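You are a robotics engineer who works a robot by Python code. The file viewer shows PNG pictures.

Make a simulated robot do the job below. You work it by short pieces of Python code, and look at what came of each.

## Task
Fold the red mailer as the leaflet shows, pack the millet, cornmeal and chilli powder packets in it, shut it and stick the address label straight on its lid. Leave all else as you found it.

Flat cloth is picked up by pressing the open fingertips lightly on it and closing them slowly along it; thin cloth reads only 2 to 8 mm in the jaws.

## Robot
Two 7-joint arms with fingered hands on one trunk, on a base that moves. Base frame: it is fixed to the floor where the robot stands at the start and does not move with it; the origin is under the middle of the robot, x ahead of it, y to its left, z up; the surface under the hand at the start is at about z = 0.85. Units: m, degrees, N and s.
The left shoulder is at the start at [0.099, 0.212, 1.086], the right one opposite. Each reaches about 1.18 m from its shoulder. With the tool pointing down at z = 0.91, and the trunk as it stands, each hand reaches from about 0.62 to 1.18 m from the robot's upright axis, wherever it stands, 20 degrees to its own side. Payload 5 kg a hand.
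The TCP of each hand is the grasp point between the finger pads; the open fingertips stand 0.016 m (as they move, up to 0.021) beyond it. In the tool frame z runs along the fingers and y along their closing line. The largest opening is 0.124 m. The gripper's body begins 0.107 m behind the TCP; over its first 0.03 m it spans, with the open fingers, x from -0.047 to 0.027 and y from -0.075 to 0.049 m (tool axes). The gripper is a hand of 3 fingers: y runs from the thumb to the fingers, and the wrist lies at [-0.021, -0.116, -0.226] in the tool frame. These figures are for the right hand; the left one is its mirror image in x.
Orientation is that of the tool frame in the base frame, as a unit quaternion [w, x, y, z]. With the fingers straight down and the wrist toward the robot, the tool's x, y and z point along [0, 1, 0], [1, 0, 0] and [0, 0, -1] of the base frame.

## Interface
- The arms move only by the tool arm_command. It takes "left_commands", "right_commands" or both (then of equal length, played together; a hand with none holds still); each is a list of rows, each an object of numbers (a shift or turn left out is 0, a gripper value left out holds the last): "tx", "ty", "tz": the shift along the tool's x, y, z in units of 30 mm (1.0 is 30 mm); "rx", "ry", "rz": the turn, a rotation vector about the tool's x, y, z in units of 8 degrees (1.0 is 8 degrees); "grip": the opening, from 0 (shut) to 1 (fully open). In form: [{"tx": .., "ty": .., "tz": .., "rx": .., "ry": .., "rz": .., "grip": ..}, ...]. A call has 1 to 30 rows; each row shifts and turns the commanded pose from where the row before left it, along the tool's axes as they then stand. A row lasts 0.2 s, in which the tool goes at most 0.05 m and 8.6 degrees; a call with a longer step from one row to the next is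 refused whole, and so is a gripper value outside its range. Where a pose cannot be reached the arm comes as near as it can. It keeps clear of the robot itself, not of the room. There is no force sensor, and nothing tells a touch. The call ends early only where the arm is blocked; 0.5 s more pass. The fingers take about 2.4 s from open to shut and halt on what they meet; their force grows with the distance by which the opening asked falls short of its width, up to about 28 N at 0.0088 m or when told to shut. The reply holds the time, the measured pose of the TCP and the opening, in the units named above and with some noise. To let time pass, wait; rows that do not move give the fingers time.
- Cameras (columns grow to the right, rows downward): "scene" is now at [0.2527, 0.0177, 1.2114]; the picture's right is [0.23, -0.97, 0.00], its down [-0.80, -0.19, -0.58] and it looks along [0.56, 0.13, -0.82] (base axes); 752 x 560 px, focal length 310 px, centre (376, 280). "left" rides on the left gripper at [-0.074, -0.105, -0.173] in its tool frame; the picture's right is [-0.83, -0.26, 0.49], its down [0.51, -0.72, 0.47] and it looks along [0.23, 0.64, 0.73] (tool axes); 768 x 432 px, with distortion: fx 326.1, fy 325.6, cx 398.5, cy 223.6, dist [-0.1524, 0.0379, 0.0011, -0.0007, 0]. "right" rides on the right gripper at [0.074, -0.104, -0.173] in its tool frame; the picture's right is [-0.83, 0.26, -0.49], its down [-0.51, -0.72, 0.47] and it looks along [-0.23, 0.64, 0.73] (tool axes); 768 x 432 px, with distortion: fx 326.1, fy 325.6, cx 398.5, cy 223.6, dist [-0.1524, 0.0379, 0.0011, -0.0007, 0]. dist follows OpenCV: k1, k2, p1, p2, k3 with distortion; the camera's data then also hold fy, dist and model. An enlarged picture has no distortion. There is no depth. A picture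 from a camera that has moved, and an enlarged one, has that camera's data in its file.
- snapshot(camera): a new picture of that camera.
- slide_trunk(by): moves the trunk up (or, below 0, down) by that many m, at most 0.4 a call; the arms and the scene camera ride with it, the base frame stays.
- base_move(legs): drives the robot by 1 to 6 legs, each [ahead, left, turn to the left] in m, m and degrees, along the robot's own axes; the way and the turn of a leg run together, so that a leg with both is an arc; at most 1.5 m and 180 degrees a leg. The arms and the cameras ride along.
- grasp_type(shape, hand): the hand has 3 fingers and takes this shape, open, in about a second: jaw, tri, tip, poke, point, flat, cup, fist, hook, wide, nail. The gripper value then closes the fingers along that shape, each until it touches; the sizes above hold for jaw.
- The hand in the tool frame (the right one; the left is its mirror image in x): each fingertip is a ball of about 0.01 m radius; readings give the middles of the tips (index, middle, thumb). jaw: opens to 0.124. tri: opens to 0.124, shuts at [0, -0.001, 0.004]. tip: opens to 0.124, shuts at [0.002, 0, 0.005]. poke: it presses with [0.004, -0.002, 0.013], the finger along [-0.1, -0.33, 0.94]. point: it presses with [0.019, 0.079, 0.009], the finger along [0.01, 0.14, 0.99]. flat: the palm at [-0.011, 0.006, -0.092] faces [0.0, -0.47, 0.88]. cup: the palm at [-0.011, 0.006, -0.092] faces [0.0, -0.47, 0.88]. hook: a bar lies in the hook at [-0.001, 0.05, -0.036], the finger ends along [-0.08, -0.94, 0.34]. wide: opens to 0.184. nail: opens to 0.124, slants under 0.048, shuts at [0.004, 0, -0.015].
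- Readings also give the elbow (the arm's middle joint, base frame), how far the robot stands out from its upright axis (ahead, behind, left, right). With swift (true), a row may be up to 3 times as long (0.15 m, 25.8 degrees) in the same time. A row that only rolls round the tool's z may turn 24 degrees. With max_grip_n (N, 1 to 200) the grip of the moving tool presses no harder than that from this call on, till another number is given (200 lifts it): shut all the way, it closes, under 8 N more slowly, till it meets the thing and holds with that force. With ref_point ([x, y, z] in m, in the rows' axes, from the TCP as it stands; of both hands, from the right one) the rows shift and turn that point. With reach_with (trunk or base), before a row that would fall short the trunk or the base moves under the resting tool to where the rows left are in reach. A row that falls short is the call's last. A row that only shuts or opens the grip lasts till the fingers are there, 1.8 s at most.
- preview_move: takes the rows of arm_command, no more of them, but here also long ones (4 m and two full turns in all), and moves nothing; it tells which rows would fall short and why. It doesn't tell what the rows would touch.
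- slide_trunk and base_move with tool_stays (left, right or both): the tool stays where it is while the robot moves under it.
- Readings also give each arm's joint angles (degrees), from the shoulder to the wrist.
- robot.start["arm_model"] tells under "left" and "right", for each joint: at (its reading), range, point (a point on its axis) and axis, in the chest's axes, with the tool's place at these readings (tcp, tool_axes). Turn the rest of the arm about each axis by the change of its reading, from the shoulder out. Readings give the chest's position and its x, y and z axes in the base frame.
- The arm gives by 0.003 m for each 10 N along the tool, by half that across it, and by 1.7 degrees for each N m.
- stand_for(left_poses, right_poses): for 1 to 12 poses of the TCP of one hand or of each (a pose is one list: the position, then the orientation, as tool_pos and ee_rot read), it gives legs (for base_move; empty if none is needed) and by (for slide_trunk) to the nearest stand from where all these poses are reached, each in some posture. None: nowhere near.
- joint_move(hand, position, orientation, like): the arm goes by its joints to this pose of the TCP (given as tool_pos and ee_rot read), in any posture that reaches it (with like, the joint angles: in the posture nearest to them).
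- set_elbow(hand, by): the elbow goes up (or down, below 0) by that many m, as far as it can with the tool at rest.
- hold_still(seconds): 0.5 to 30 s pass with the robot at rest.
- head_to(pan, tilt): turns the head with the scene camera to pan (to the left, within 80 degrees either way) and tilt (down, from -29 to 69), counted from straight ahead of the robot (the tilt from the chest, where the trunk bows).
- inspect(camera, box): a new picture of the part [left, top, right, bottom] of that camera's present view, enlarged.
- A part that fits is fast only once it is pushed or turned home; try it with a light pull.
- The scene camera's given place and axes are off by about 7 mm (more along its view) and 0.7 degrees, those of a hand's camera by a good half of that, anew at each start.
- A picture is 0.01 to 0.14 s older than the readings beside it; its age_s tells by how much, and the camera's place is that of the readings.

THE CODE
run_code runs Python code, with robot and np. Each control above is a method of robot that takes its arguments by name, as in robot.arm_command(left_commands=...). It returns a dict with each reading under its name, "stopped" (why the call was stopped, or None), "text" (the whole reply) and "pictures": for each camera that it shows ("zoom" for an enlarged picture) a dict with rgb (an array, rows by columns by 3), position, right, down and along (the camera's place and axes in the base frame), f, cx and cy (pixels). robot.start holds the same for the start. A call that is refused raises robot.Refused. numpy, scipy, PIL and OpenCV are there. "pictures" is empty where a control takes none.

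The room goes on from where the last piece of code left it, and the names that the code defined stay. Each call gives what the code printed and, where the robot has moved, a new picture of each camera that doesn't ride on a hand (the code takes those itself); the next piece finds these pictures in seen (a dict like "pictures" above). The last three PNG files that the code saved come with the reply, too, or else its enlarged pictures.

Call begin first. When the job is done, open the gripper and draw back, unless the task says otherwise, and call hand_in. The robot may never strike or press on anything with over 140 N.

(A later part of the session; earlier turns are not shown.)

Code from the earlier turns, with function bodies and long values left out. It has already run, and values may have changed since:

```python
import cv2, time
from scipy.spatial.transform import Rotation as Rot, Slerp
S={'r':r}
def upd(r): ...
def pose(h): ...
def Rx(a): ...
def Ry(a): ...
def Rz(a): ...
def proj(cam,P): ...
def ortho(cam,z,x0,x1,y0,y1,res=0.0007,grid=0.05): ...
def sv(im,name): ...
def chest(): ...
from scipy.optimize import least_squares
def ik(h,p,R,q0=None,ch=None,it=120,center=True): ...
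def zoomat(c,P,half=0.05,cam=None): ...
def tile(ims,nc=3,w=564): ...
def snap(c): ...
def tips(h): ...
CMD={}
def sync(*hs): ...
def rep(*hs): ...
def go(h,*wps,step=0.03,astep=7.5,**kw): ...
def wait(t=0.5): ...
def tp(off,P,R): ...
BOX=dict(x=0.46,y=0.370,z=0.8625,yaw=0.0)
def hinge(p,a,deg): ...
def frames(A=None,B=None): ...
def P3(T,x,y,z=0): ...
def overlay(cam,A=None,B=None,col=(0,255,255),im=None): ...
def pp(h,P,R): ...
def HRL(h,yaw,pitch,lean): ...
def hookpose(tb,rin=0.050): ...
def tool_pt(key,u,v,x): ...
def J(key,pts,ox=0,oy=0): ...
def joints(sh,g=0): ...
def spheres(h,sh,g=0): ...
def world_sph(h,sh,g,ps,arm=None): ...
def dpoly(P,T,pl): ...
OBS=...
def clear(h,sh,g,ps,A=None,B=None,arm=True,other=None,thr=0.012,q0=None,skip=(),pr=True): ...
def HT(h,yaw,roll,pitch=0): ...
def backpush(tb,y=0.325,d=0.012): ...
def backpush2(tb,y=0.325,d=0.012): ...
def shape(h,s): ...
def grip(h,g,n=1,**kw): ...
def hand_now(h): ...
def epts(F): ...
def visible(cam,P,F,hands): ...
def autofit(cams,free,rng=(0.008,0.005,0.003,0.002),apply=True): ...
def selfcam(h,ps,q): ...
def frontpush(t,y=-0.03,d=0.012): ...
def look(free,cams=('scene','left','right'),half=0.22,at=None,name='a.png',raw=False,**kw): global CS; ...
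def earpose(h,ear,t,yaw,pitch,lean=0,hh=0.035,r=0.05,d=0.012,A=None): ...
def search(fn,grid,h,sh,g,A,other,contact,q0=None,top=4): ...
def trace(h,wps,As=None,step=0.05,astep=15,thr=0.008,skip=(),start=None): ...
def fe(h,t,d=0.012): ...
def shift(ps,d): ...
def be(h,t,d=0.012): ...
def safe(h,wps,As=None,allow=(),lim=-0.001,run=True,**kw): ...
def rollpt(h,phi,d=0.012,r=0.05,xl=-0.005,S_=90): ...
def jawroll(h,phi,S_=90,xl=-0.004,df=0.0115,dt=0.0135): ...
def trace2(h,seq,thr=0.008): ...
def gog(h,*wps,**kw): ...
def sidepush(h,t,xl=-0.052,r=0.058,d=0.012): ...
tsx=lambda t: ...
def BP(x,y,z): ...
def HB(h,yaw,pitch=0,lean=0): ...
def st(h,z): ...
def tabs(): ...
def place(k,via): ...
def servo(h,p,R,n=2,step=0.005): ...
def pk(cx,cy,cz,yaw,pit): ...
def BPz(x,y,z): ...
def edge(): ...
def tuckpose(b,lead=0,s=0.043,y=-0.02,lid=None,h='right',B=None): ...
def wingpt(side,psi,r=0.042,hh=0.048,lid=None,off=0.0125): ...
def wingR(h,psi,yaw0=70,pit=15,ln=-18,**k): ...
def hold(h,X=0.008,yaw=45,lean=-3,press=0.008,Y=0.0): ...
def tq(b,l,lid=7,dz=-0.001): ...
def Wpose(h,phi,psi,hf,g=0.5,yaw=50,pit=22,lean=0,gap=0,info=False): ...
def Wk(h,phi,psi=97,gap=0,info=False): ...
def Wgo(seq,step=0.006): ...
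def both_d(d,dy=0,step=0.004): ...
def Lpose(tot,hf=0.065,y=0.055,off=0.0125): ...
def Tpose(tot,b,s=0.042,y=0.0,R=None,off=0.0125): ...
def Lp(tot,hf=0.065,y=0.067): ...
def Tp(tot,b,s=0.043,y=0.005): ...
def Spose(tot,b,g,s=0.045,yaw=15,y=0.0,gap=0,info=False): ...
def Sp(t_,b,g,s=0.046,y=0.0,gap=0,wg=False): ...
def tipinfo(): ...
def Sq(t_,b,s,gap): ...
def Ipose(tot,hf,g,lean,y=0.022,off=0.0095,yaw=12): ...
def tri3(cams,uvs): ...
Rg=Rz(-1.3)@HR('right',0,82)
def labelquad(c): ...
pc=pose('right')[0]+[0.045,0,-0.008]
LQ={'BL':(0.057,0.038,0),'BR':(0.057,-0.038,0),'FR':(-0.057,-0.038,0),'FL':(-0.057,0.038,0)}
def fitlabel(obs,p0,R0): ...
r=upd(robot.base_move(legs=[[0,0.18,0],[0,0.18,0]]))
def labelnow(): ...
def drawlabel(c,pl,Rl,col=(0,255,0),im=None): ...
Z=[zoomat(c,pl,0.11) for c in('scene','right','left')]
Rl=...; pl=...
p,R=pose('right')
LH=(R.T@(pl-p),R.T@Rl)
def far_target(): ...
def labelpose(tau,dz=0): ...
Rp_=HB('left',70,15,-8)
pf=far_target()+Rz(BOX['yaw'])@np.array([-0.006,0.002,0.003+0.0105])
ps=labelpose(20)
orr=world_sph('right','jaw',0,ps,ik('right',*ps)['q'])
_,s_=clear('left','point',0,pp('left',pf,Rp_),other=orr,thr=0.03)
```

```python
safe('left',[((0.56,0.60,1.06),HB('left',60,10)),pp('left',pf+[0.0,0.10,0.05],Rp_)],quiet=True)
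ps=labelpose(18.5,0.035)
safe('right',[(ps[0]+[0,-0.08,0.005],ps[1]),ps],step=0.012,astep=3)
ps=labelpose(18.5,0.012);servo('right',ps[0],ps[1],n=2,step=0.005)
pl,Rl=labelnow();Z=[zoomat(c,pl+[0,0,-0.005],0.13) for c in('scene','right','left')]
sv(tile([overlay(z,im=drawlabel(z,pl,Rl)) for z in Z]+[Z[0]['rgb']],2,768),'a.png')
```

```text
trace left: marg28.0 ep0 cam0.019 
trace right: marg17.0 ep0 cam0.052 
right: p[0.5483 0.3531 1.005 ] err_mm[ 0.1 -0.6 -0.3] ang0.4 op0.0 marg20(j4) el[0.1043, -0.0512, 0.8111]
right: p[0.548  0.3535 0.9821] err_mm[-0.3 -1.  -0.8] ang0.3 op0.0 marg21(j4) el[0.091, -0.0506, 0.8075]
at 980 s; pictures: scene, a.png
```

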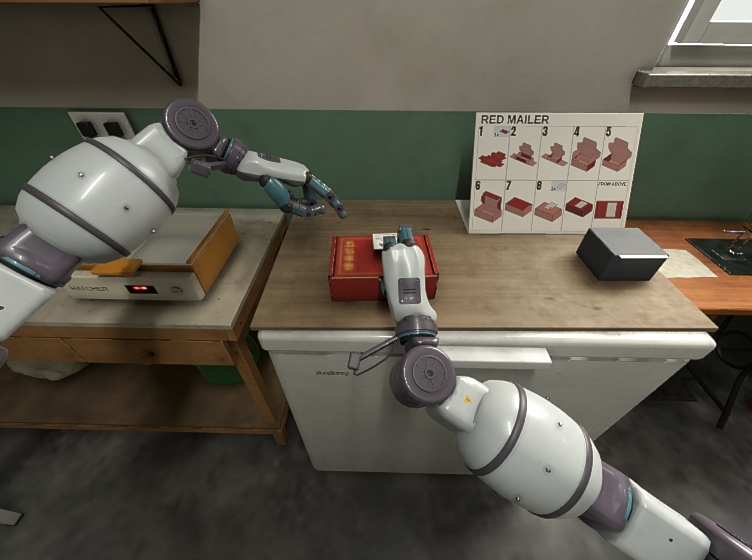

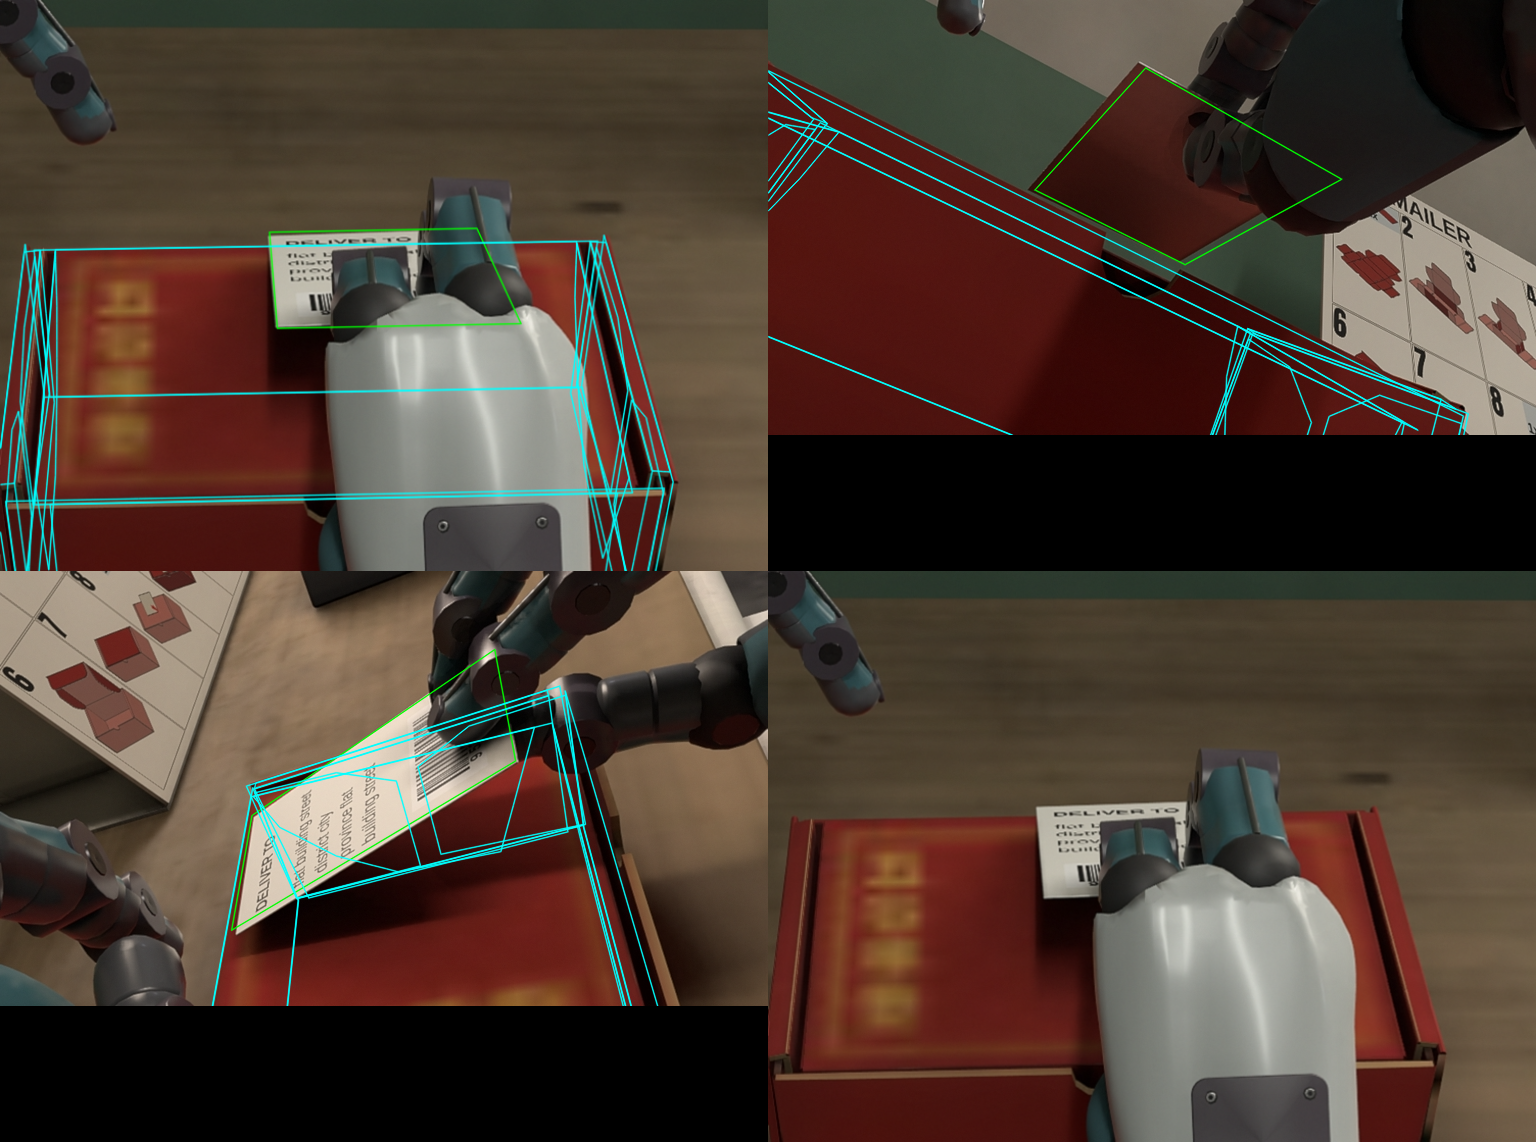

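```python
Zs=zoomat('scene',(0.635,0.375,0.945),0.07);Zl=zoomat('left',(0.61,0.36,0.95),0.10)
Zs2=zoomat('scene',(0.60,0.375,0.935),0.13)
sv(tile([Zs['rgb'],Zl['rgb']],1,1400),'a.png')
lidz=0.9345
sv(np.hstack([ortho(Zs2,0.9362,0.60,0.68,0.25,0.50,0.00017,0.01)]),'b.png')
print(Zs['rgb'].shape,Zl['rgb'].shape)
```

```text
(560, 752, 3) (435, 768, 3)
at 980 s; pictures: b.png
```

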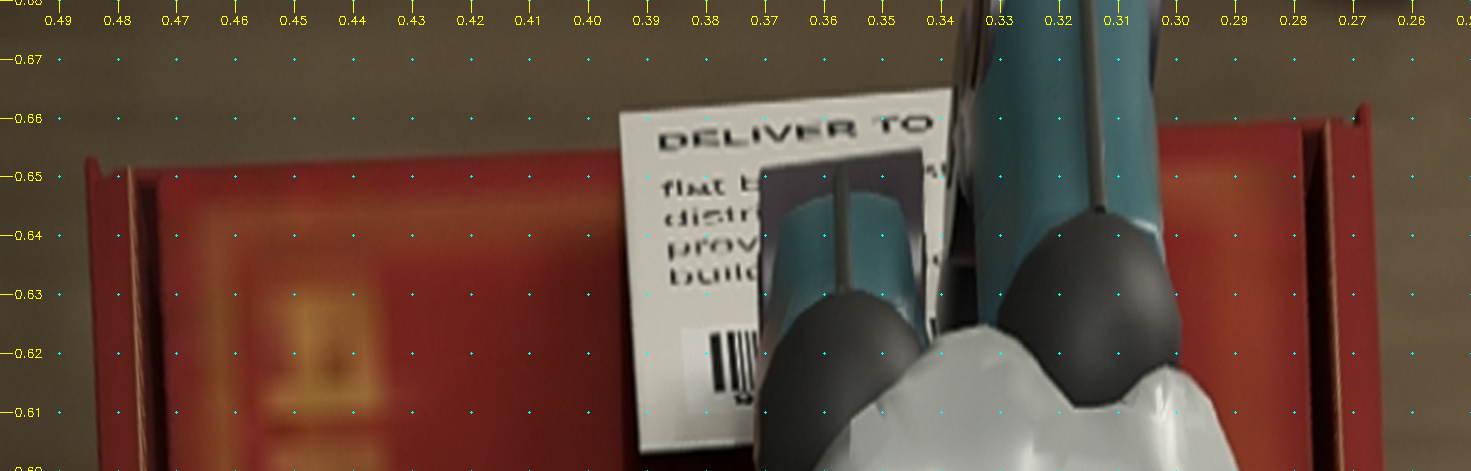

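```python
LH=(LH[0],LH[1]@Rx(-1.2))
ps=labelpose(18.5,0.004);servo('right',ps[0],ps[1],n=1,step=0.003)
ps=labelpose(18.5,0.0005);servo('right',ps[0],ps[1],n=1,step=0.002)
Zs2=zoomat('scene',(0.60,0.375,0.935),0.13);Zl=zoomat('left',(0.61,0.36,0.95),0.11)
pl,Rl=labelnow()
sv(cv2.resize(drawlabel(Zl,pl,Rl),None,fx=1.9,fy=1.9,interpolation=cv2.INTER_CUBIC),'a.png')
sv(np.vstack([ortho(Zs2,0.9358,0.60,0.68,0.25,0.50,0.00017,0.01),ortho(Zl,0.9358,0.60,0.68,0.25,0.50,0.00017,0.01)]),'b.png')
```

```text
right: p[0.5479 0.3532 0.974 ] err_mm[-0.6 -1.5 -1.1] ang0.2 op0.0 marg22(j4) el[0.0916, -0.0466, 0.8063]
right: p[0.5484 0.3559 0.9726] err_mm[-0.4  0.7  0.7] ang0.2 op0.0 marg22(j4) el[0.086, -0.048, 0.8039]
at 981 s; pictures: scene, a.png, b.png
```

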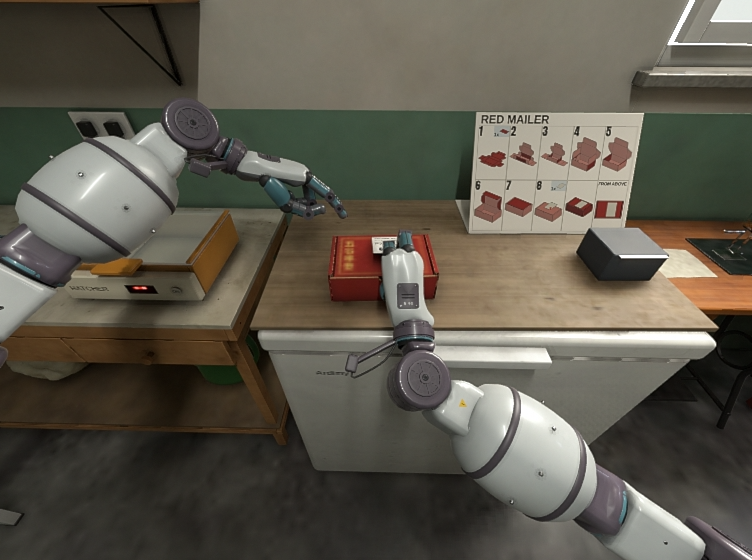

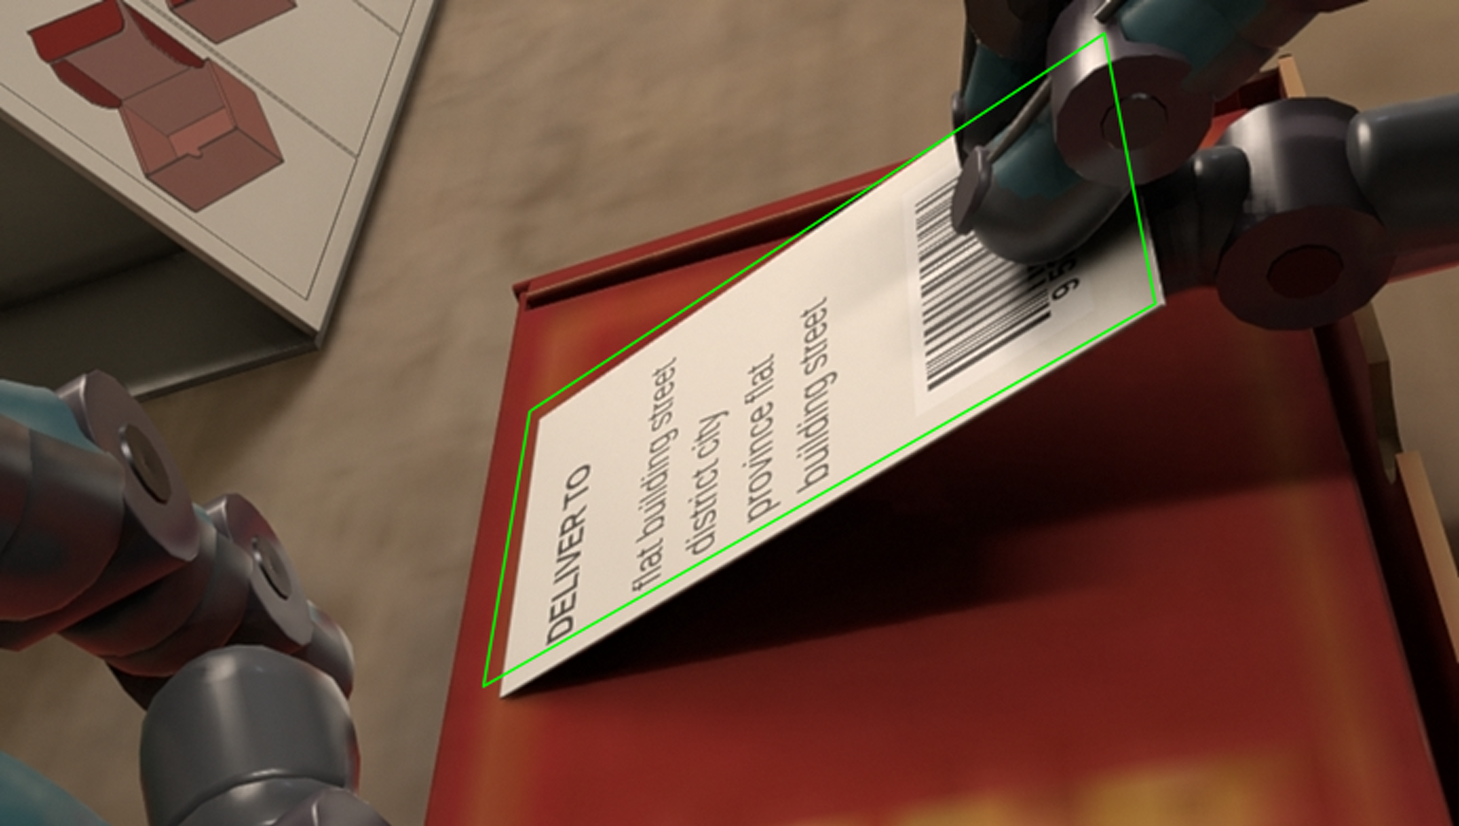

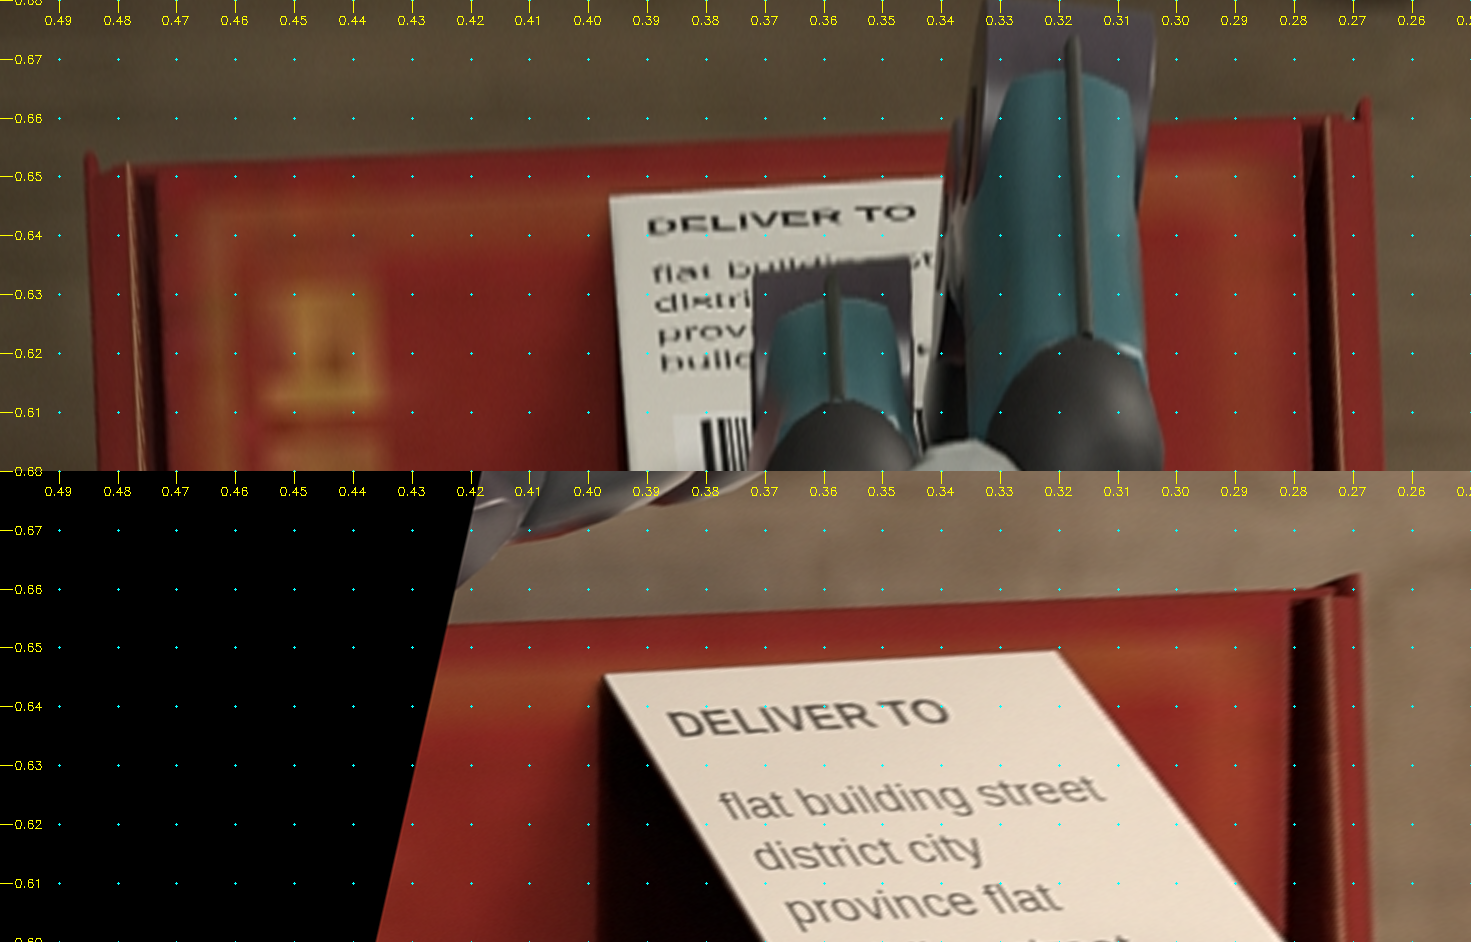

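```python
pf=np.array([0.6425,0.358,0.9485])
ps=pp('left',pf+[0,0,0.012],Rp_)
safe('left',[pp('left',pf+[0,0.0,0.04],Rp_),ps],step=0.015)
servo('left',*pp('left',pf+[0,0,0.004],Rp_),n=1,step=0.004)
print(tips('left')[0])
p=CMD['left'][0];go('left',(p+[0,0,-0.005],Rp_),step=0.002);go('left',(p+[0,0,-0.008],Rp_),step=0.002)
print(tips('left')[0])
sv(tile([zoomat('scene',(0.60,0.375,0.935),0.13)['rgb'],zoomat('left',(0.61,0.36,0.95),0.11)['rgb']],2,768),'a.png')
```

```text
trace left: marg46.0 ep0 cam0.018 
left: p[0.6299 0.4346 0.942 ] err_mm[ 1.4 -1.6  1.3] ang0.3 op0.0001 marg49(j6) el[0.2627, 0.8472, 1.0155]
left: p[0.6275 0.4379 0.9303] err_mm[ 0.3  0.1 -1.2] ang0.3 op0.0001 marg50(j6) el[0.259, 0.8508, 1.0114]
[0.64072414 0.36125337 0.94917818]
left: p[0.6279 0.4371 0.9268] err_mm[ 0.7 -0.7  0.3] ang0.4 op0.0001 marg50(j6) el[0.2582, 0.8485, 1.0095]
left: p[0.6287 0.4371 0.9257] err_mm[ 1.5 -0.7  2.2] ang0.6 op0.1191 marg50(j6) el[0.2529, 0.8476, 1.0047]
[0.64319835 0.36019606 0.94620736]
at 986 s; pictures: scene, a.png
```

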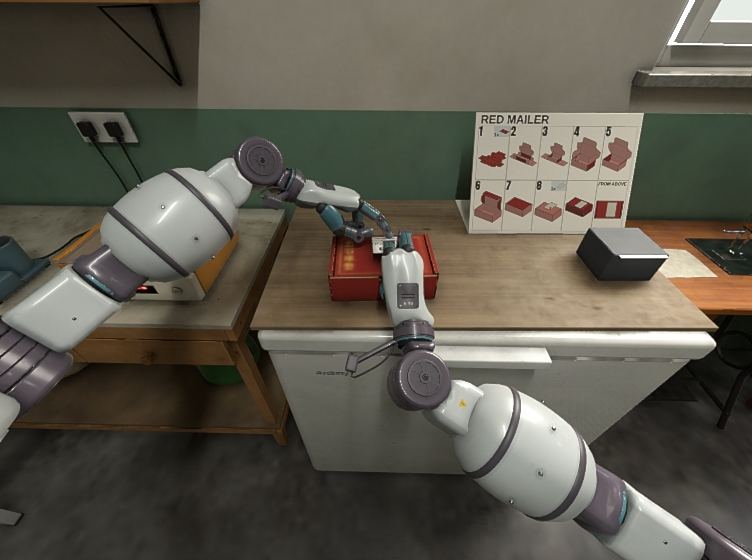

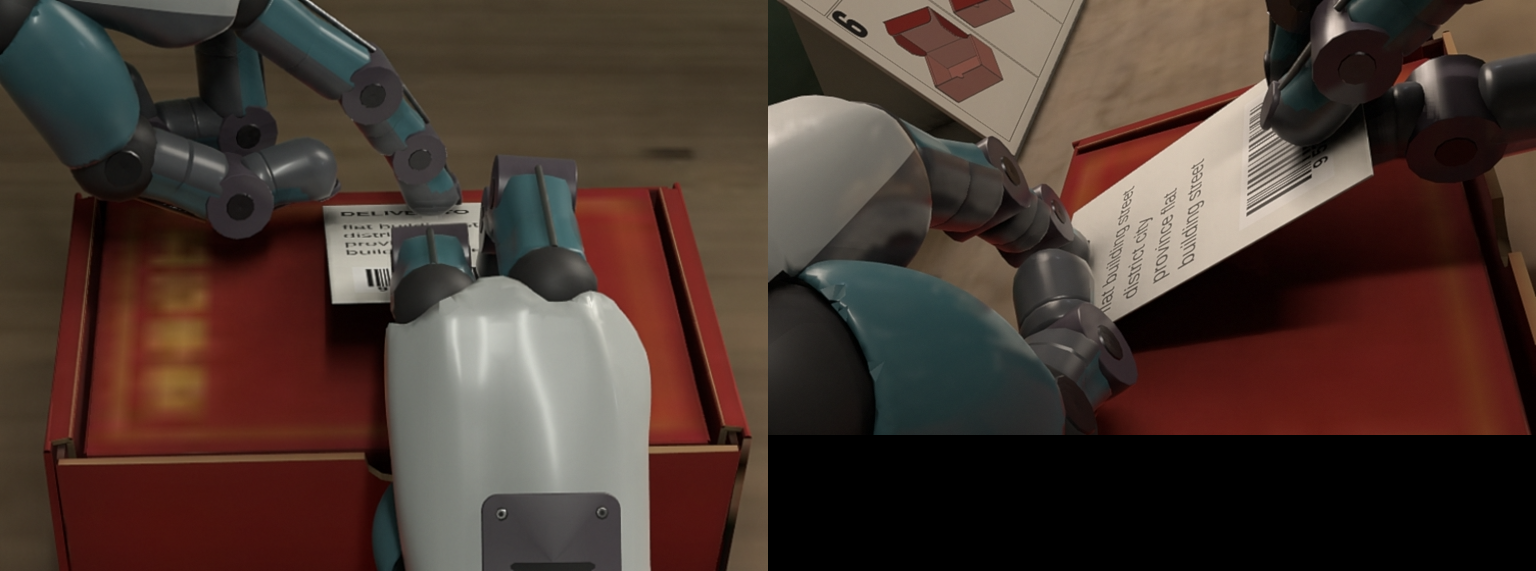

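```python
go('left',(CMD['left'][0]+[-0.001,0,-0.001],Rp_),step=0.002,quiet=True)
grip('right',0.06,2);wait(0.5)
print(S['r']['right_opening'],tips('right'))
a=zoomat('left',(0.60,0.36,0.95),0.11)['rgb']
p,R=CMD['right']
go('right',(p+[-0.012,0,-0.001],R),(p+[-0.035,0,-0.002],R),step=0.0015)
rep('left')
sv(tile([a,zoomat('left',(0.60,0.36,0.95),0.11)['rgb'],zoomat('scene',(0.60,0.375,0.935),0.13)['rgb']],2,768),'a.png')
```

```text
0.0072 [[0.55446128 0.36513895 0.9835305 ]
 [0.55641269 0.33989199 0.98347616]
 [0.54691044 0.35756396 0.95833438]]
right: p[0.5126 0.3547 0.972 ] err_mm[-1.2 -0.5  2.1] ang0.1 op0.0059 marg18(j4) el[0.0672, -0.0521, 0.7947]
left: p[0.6273 0.4366 0.925 ] err_mm[ 1.1 -1.2  2.5] ang0.5 op0.1191 marg50(j6) el[0.2541, 0.8496, 1.007]
at 995 s; pictures: scene, a.png
```

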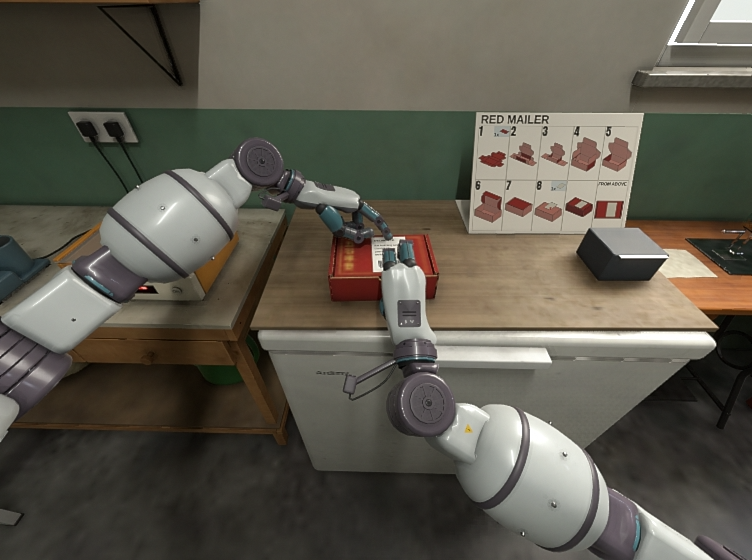

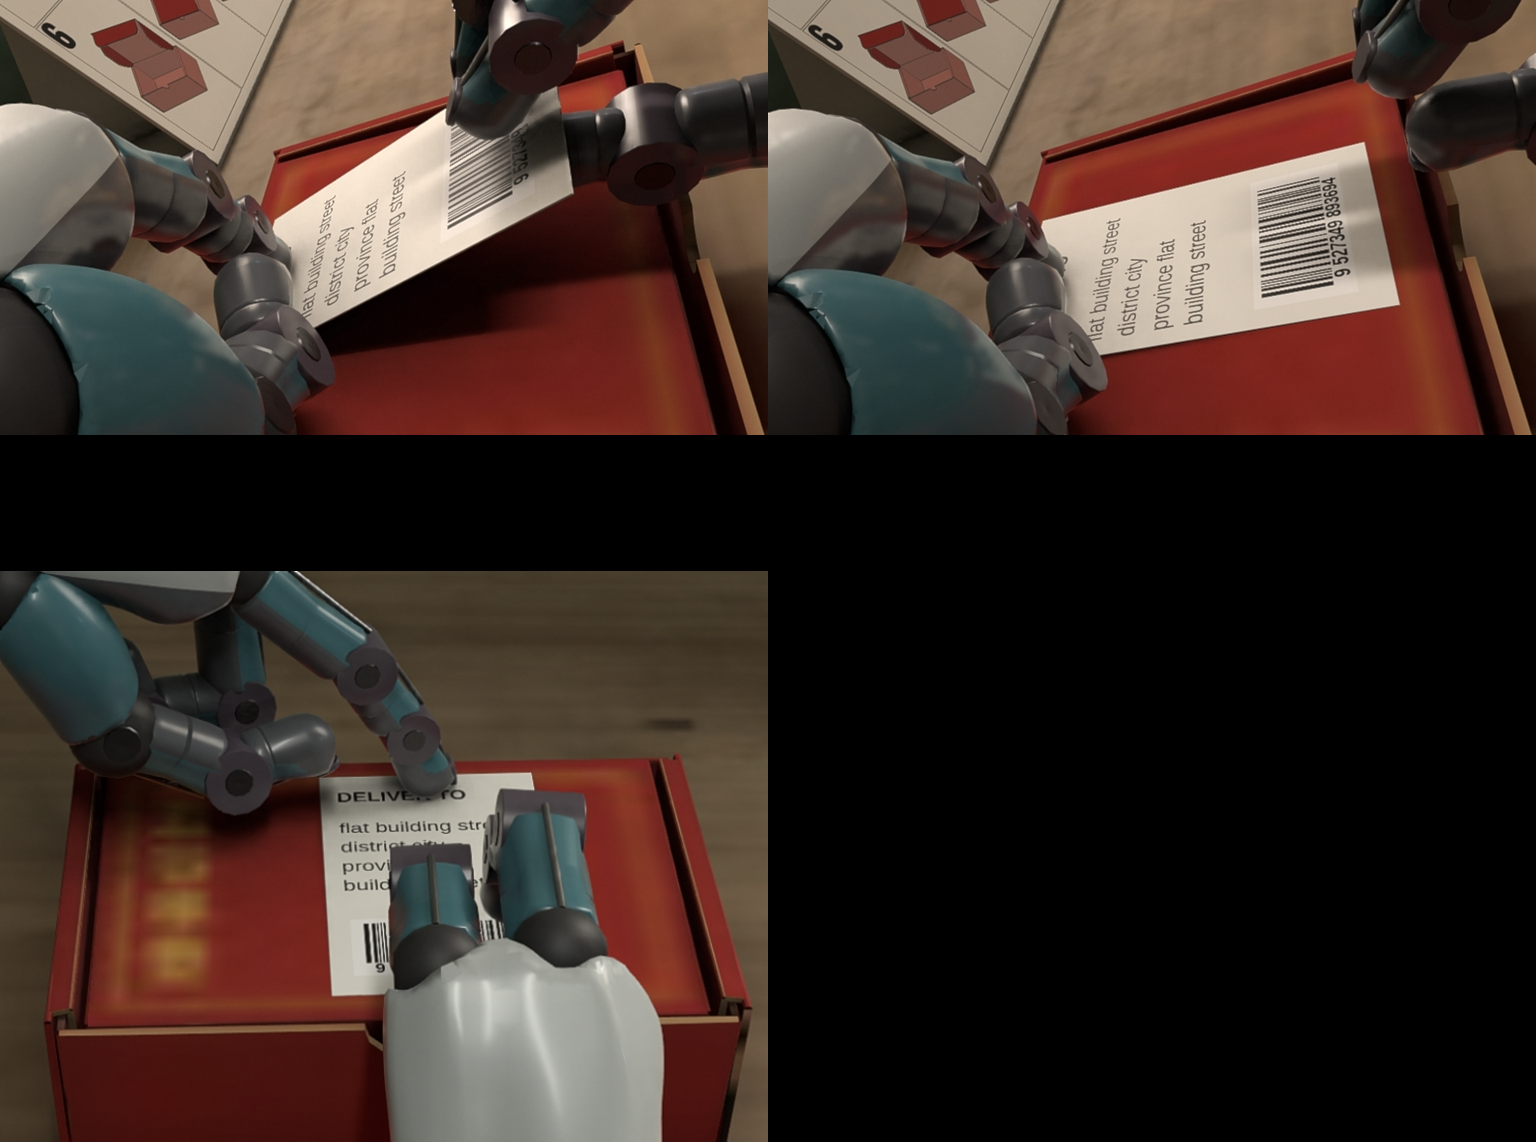

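```python
p,R=CMD['right']
safe('right',[(p+[0.0,-0.05,0.04],R),((0.50,0.13,1.06),HB('right',30,35))],quiet=True)
go('left',(CMD['left'][0]+[0,0,0.012],Rp_),step=0.003,quiet=True);go('left',(CMD['left'][0]+[0,0.08,0.05],Rp_),quiet=True)
def lidview(c,res=0.0002):
    F=frames()['lid'];u=np.arange(0.132,0.287,res);v=np.arange(0.115,-0.115,-res)
    U,V=np.meshgrid(u,v,indexing='ij');P=np.stack([U,V,np.full_like(U,-0.0018)],-1).reshape(-1,3)@F[:3,:3].T+F[:3,3]
    uv=proj(c,P).reshape(U.shape+(2,)).astype(np.float32);return cv2.remap(c['rgb'],uv[...,0],uv[...,1],cv2.INTER_CUBIC)
def labelmeas(c):
    im=lidview(c);m=(im[...,2]>110).astype(np.uint8);m=cv2.morphologyEx(m,cv2.MORPH_CLOSE,np.ones((25,25),np.uint8))
    cs,_=cv2.findContours(m,cv2.RETR_EXTERNAL,cv2.CHAIN_APPROX_NONE);c_=max(cs,key=cv2.contourArea);(cx,cy),(w,h),a=cv2.minAreaRect(c_)
    print('centre from hinge %.4f y %.4f size %.4f %.4f ang %.2f'%(0.132+cy*0.0002-0.142,0.115-cx*0.0002,w*0.0002,h*0.0002,(a+45)%90-45));return im
CS=[zoomat('scene',BP(0,0,0.06),0.15),snap('right'),snap('left')]
autofit(CS,['x','y','yaw','lid','B'],rng=(0.004,0.003,0.002))
sv(labelmeas(CS[0]),'a.png')
```

```text
trace right: marg6.0 ep0 cam0.054 
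x=0.5893 y=0.3734 yaw=2.5(±0.1) lid=90.3(±0.2) B=92.4(±0.1) n 1105 med 0.32
centre from hinge 0.0662 y -0.0160 size 0.1126 0.0764 ang -0.80
at 1000 s; pictures: scene, a.png
```

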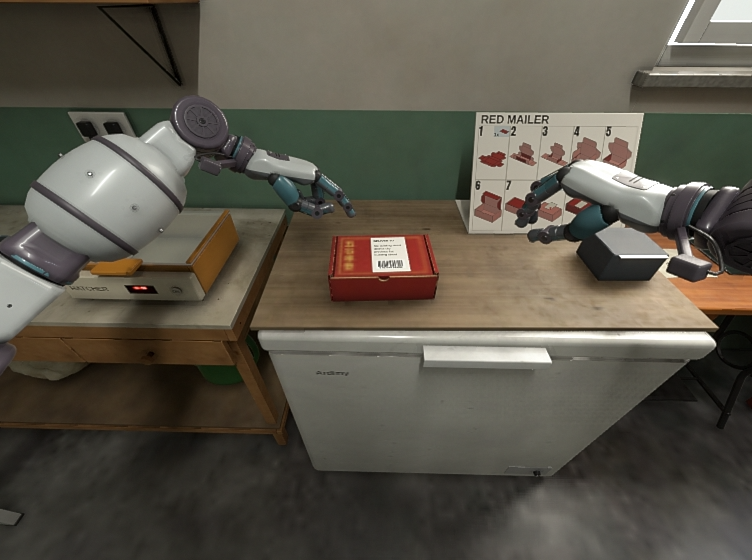

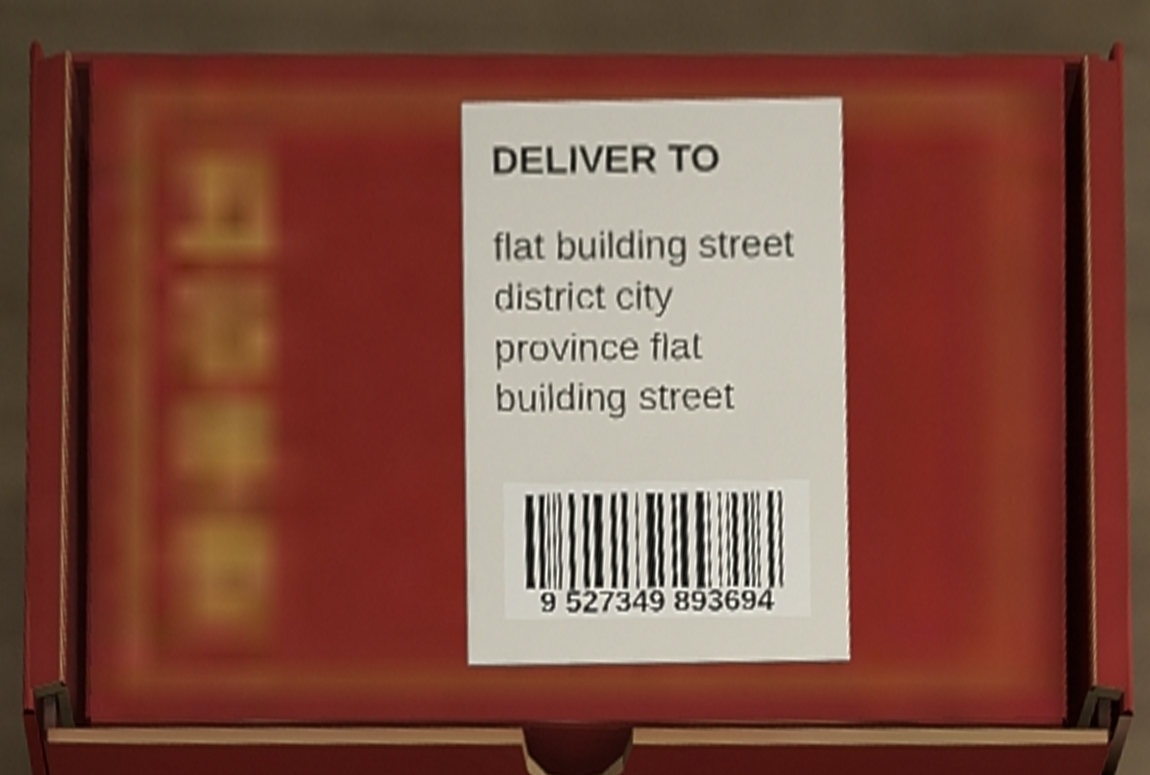

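```python
Rq=HB('left',60,5,0)
def lp(hh,y,dz): return pp('left',P3(frames()['lid'],0.142+hh,y,-0.0018-0.0105)+[0,0,dz],Rq)
pts=[(0.066,-0.016),(0.022,0.010),(0.022,-0.042),(0.066,-0.042),(0.110,-0.042),(0.110,-0.016),(0.110,0.010),(0.066,0.010),(0.066,-0.016)]
trace('left',[lp(*pts[0],0.02)]+[lp(*p_,0.003) for p_ in pts])
go('left',lp(*pts[0],0.03),quiet=True)
for p_ in pts:
    go('left',lp(*p_,0.008),quiet=True);e0=pose('left')[0]-CMD['left'][0]
    go('left',lp(*p_,-0.0055),step=0.003,quiet=True);wait(1.0)
    print(p_,np.round((pose('left')[0]-CMD['left'][0]-e0)*1000,1),np.round(tips('left')[0][2],4))
    go('left',lp(*p_,0.008),step=0.005,quiet=True)
go('left',(CMD['left'][0]+[0,0.09,0.05],Rp_),quiet=True)
CS=[zoomat('scene',BP(0,0,0.06),0.15),snap('right'),snap('left')]
autofit(CS,['x','y','yaw','lid','B'],rng=(0.004,0.003,0.002))
sv(labelmeas(CS[0]),'a.png')
```

```text
trace left: marg32.0 ep0 cam0.025 lid/itip:4@1
(0.066, -0.016) [-2.1  1.1  2.1] 0.9418
(0.022, 0.01) [-0.1 -0.6  1.9] 0.9419
(0.022, -0.042) [-0.7 -0.4  0.8] 0.9429
(0.066, -0.042) [-0.6 -0.5  3.4] 0.9413
(0.11, -0.042) [-0.1  0.6  1.3] 0.9395
(0.11, -0.016) [-0.2  1.4  5. ] 0.9402
(0.11, 0.01) [-0.8 -0.1  2.8] 0.9405
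(0.066, 0.01) [0.4 0.  1.4] 0.942
(0.066, -0.016) [-0.9 -0.7  2.1] 0.9415
x=0.5894 y=0.3732 yaw=2.5(±0.1) lid=90.1(±0.2) B=92.6(±0.1) n 1058 med 0.29
centre from hinge 0.0659 y -0.0160 size 0.1126 0.0764 ang -0.68
at 1041 s; pictures: scene, a.png
```

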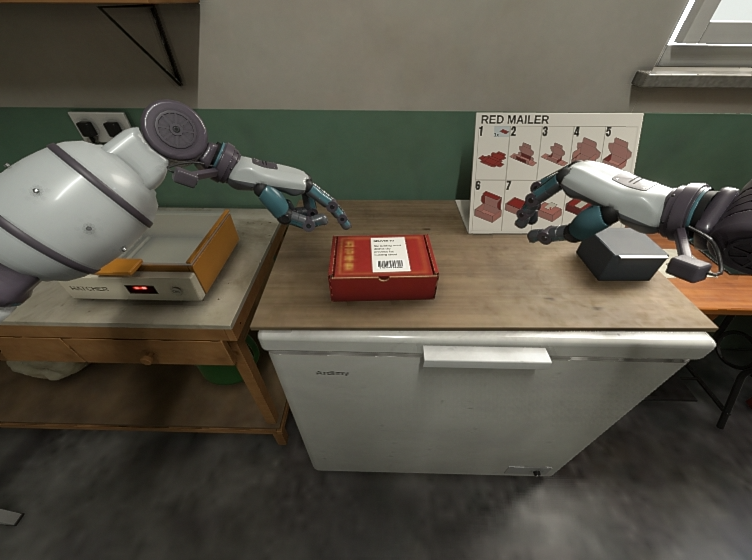

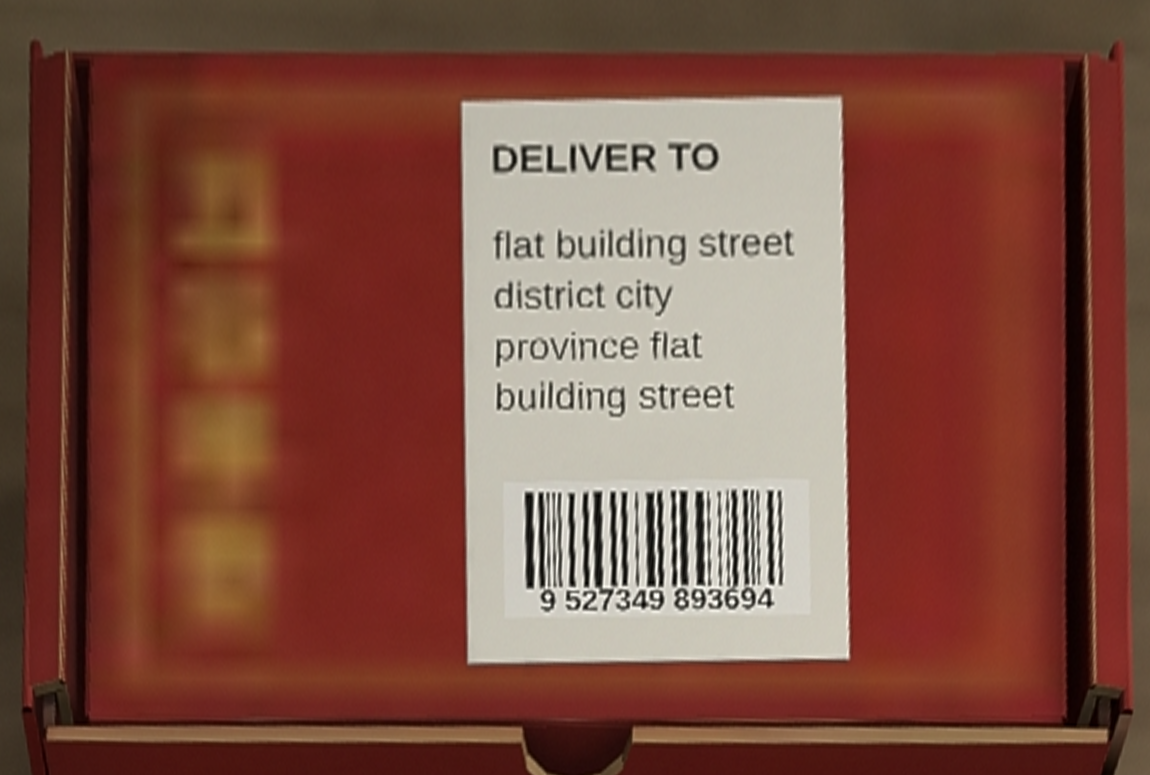

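```python
go('left',lp(*pts[0],0.03),quiet=True)
for p_ in pts[:-1]:
    go('left',lp(*p_,0.006),quiet=True);e0=pose('left')[0]-CMD['left'][0]
    go('left',lp(*p_,-0.0085),step=0.003,quiet=True);wait(1.0)
    print(p_,np.round((pose('left')[0]-CMD['left'][0]-e0)*1000,1),np.round(tips('left')[0][2],4))
    go('left',lp(*p_,0.006),step=0.005,quiet=True)
go('left',lp(0.066,-0.012,0.006),quiet=True);go('left',lp(0.066,-0.012,-0.006),step=0.003,quiet=True)
t0=tips('left')[0];go('left',lp(0.066,-0.019,-0.006),step=0.001,quiet=True);print('rub',tips('left')[0]-t0)
go('left',lp(0.066,-0.019,0.01),step=0.004,quiet=True)
go('left',(CMD['left'][0]+[0,0.09,0.05],Rp_),quiet=True)
CS=[zoomat('scene',BP(0,0,0.06),0.15),snap('right'),snap('left')]
autofit(CS,['x','y','yaw','lid','B'],rng=(0.004,0.003,0.002))
sv(labelmeas(CS[0]),'a.png')
```

```text
(0.066, -0.016) [-0.3 -0.4  5.4] 0.9397
(0.022, 0.01) [ 0.8 -0.6  5.2] 0.9437
(0.022, -0.042) [-0.9 -0.7  5.7] 0.9426
(0.066, -0.042) [0.1 0.  3.8] 0.9396
(0.11, -0.042) [1.5 0.3 4.6] 0.9388
(0.11, -0.016) [ 0.1 -1.8  5.8] 0.9399
(0.11, 0.01) [1.3 1.  4.7] 0.939
(0.066, 0.01) [-0.6  0.2  4.3] 0.9406
rub [ 0.0003808  -0.00288664 -0.00073206]
x=0.5899 y=0.3732 yaw=2.5(±0.1) lid=90.3(±0.2) B=92.6(±0.1) n 1059 med 0.3
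centre from hinge 0.0660 y -0.0161 size 0.1124 0.0765 ang -0.67
at 1084 s; pictures: scene, a.png
```

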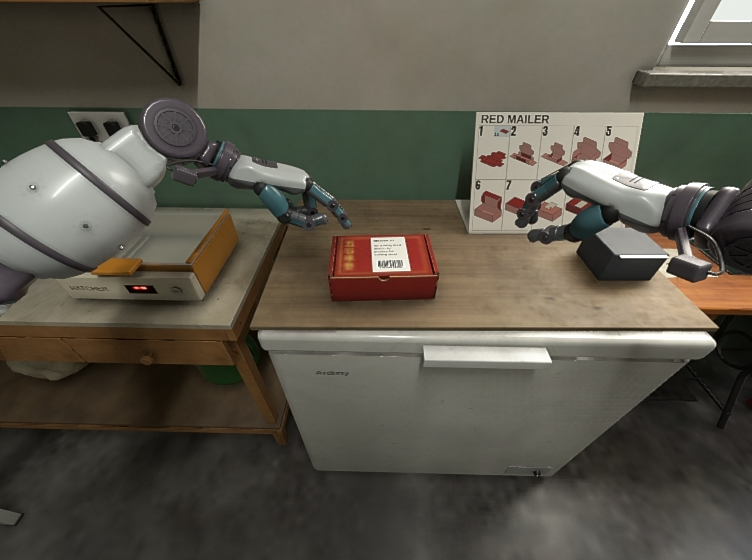

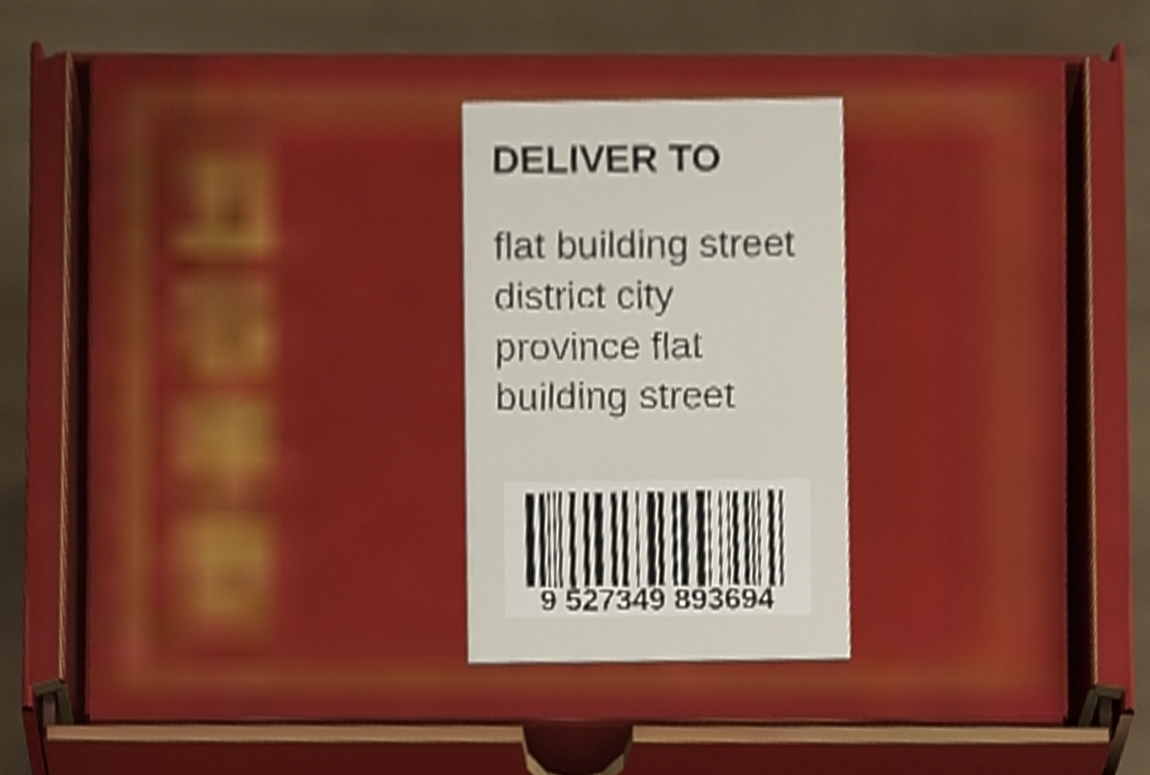

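```python
print(S['r']['text'][-900:])
OBS['stand']=([0.78,-0.31,0.86],[0.97,0.145,0.875]);OBS['standback']=([0.86,-0.31,0.86],[0.97,0.145,1.17]);OBS['wall']=([1.04,-2,0],[1.3,2,2])
cp,cR=chest();print(cp)
n,P,r=spheres('left','jaw',0);OI=P[n.index('itip')]
for db in((0.18,0.0),(0.22,0.08),(0.18,0.15),(0.25,0.15)):
  for yaw,ln in((60,15),(75,15),(90,18)):
    out=[]
    for x in(0.99,0.93):
        R=HRL('left',yaw,0,ln);ps=tp(OI,(x,0.215,0.8625),R);ch=(cp+[db[0],db[1],0],cR);s=ik('left',*ps,ch=ch)
        nn,PP,rr=world_sph('left','jaw',0,ps)
        out.append((s['ep'],s['marg'],round(selfcam('left',ps,s['q']),3) if False else None,s['q'].astype(int).tolist(),round(1.04-(PP[:,0]+rr).max(),3),round((PP[:,1]-rr).min(),3)))
    print(db,yaw,ln,out)
```

```text
eft_shape: point
left_fingertips: [[-0.019, 0.0772, 0.0004], [0.0142, -0.0088, -0.0695], [-0.0232, 0.0373, -0.0315]]
left_joint angles: [93.6, 47.4, -50.1, 97.3, 100.5, -68.3, -24.4]
left_elbow: [0.2054, 0.9331, 1.0443]
right_tool_pos: [0.5019, 0.131, 1.0598]
right_ee_rot: [0.147, 0.461, 0.835, 0.261]
right_opening: 0.0059
right_shape: jaw
right_fingertips: [[0.0095, 0.0141, 0.0054], [-0.0161, 0.0126, 0.0048], [0.0005, -0.014, 0.0035]]
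right_joint angles: [88.4, 81.9, -55.7, 128.7, 57.0, -26.1, 32.3]
right_elbow: [-0.0123, -0.2946, 1.1472]
left joints allow a turn about the tool's z of: [150.0, -190.0]
trunk travel left (down, up): [-0.377, 0.187]
robot x, y, heading: [-0.1911, 0.3837, 0.3]
stands out: [0.809, 0.278, 0.641, 0.767]
chest position: [-0.1244, 0.3818, 1.1935]
chest axes: [[0.8559, 0.0064, -0.5171], [-0.0072, 1.0, 0.0005], [0.5171, 0.0033, 0.8559]]
head pan, tilt: [0.0, 42.0]
[-0.1244  0.3818  1.1935]
(0.18, 0.0) 60 15 [(0.0, 27.0, None, [106, 4, -72, 47, 74, -47, -27], np.float64(0.01), np.float64(0.174)), (0.0, 34.0, None, [103, 11, -72, 65, 65, -49, -13], np.float64(0.07), np.float64(0.174))]
(0.18, 0.0) 75 15 [(0.0, 22.0, None, [109, -1, -70, 35, 88, -53, -54], np.float64(0.015), np.float64(0.172)), (0.0, 31.0, None, [105, 8, -71, 57, 79, -53, -38], np.float64(0.075), np.float64(0.172))]
(0.18, 0.0) 90 18 [(0.0, 16.0, None, [111, -7, -68, 21, 95, -60, -79], np.float64(0.017), np.float64(0.166)), (0.0, 28.0, None, [107, 5, -71, 51, 87, -58, -59], np.float64(0.077), np.float64(0.166))]
(0.22, 0.08) 60 15 [(0.0, 23.0, None, [107, 0, -76, 51, 68, -46, -15], np.float64(0.01), np.float64(0.174)), (0.0, 29.0, None, [105, 6, -76, 67, 59, -49, -3], np.float64(0.07), np.float64(0.174))]
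(0.22, 0.08) 75 15 [(0.0, 19.0, None, [109, -4, -75, 41, 84, -50, -43], np.float64(0.015), np.float64(0.172)), (0.0, 27.0, None, [106, 4, -75, 60, 75, -51, -28], np.float64(0.075), np.float64(0.172))]
(0.22, 0.08) 90 18 [(0.0, 15.0, None, [111, -8, -74, 31, 93, -56, -67], np.float64(0.017), np.float64(0.166)), (0.0, 24.0, None, [107, 1, -75, 54, 84, -55, -50], np.float64(0.077), np.float64(0.166))]
(0.18, 0.15) 60 15 [(0.0265, 0.0, None, [113, -23, -74, 5, 89, -41, -46], np.float64(0.01), np.float64(0.174)), (0.0, 17.0, None, [109, -6, -80, 46, 68, -44, -11], np.float64(0.07), np.float64(0.174))]
(0.18, 0.15) 75 15 [(0.0348, 0.0, None, [112, -23, -64, 5, 87, -49, -64], np.float64(0.015), np.float64(0.172)), (0.0, 12.0, None, [110, -11, -78, 35, 86, -48, -41], np.float64(0.075), np.float64(0.172))]
(0.18, 0.15) 90 18 [(0.0537, 0.0, None, [112, -23, -62, 4, 88, -55, -80], np.float64(0.017), np.float64(0.166)), (0.0, 6.0, None, [112, -17, -77, 22, 96, -54, -67], np.float64(0.077), np.float64(0.166))]
(0.25, 0.15) 60 15 [(0.0, 18.0, None, [108, -5, -80, 50, 66, -45, -8], np.float64(0.01), np.float64(0.174)), (0.0, 23.0, None, [106, 0, -79, 65, 56, -49, 4], np.float64(0.07), np.float64(0.174))]
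(0.25, 0.15) 75 15 [(0.0, 14.0, None, [110, -9, -79, 40, 83, -48, -37], np.float64(0.015), np.float64(0.172)), (0.0, 21.0, None, [107, -2, -79, 59, 73, -49, -22], np.float64(0.075), np.float64(0.172))]
(0.25, 0.15) 90 18 [(0.0, 10.0, None, [111, -13, -78, 30, 94, -53, -62], np.float64(0.017), np.float64(0.166)), (0.0, 19.0, None, [109, -4, -79, 53, 83, -53, -44], np.float64(0.077), np.float64(0.166))]
at 1084 s; pictures: none, as the robot has not moved
```

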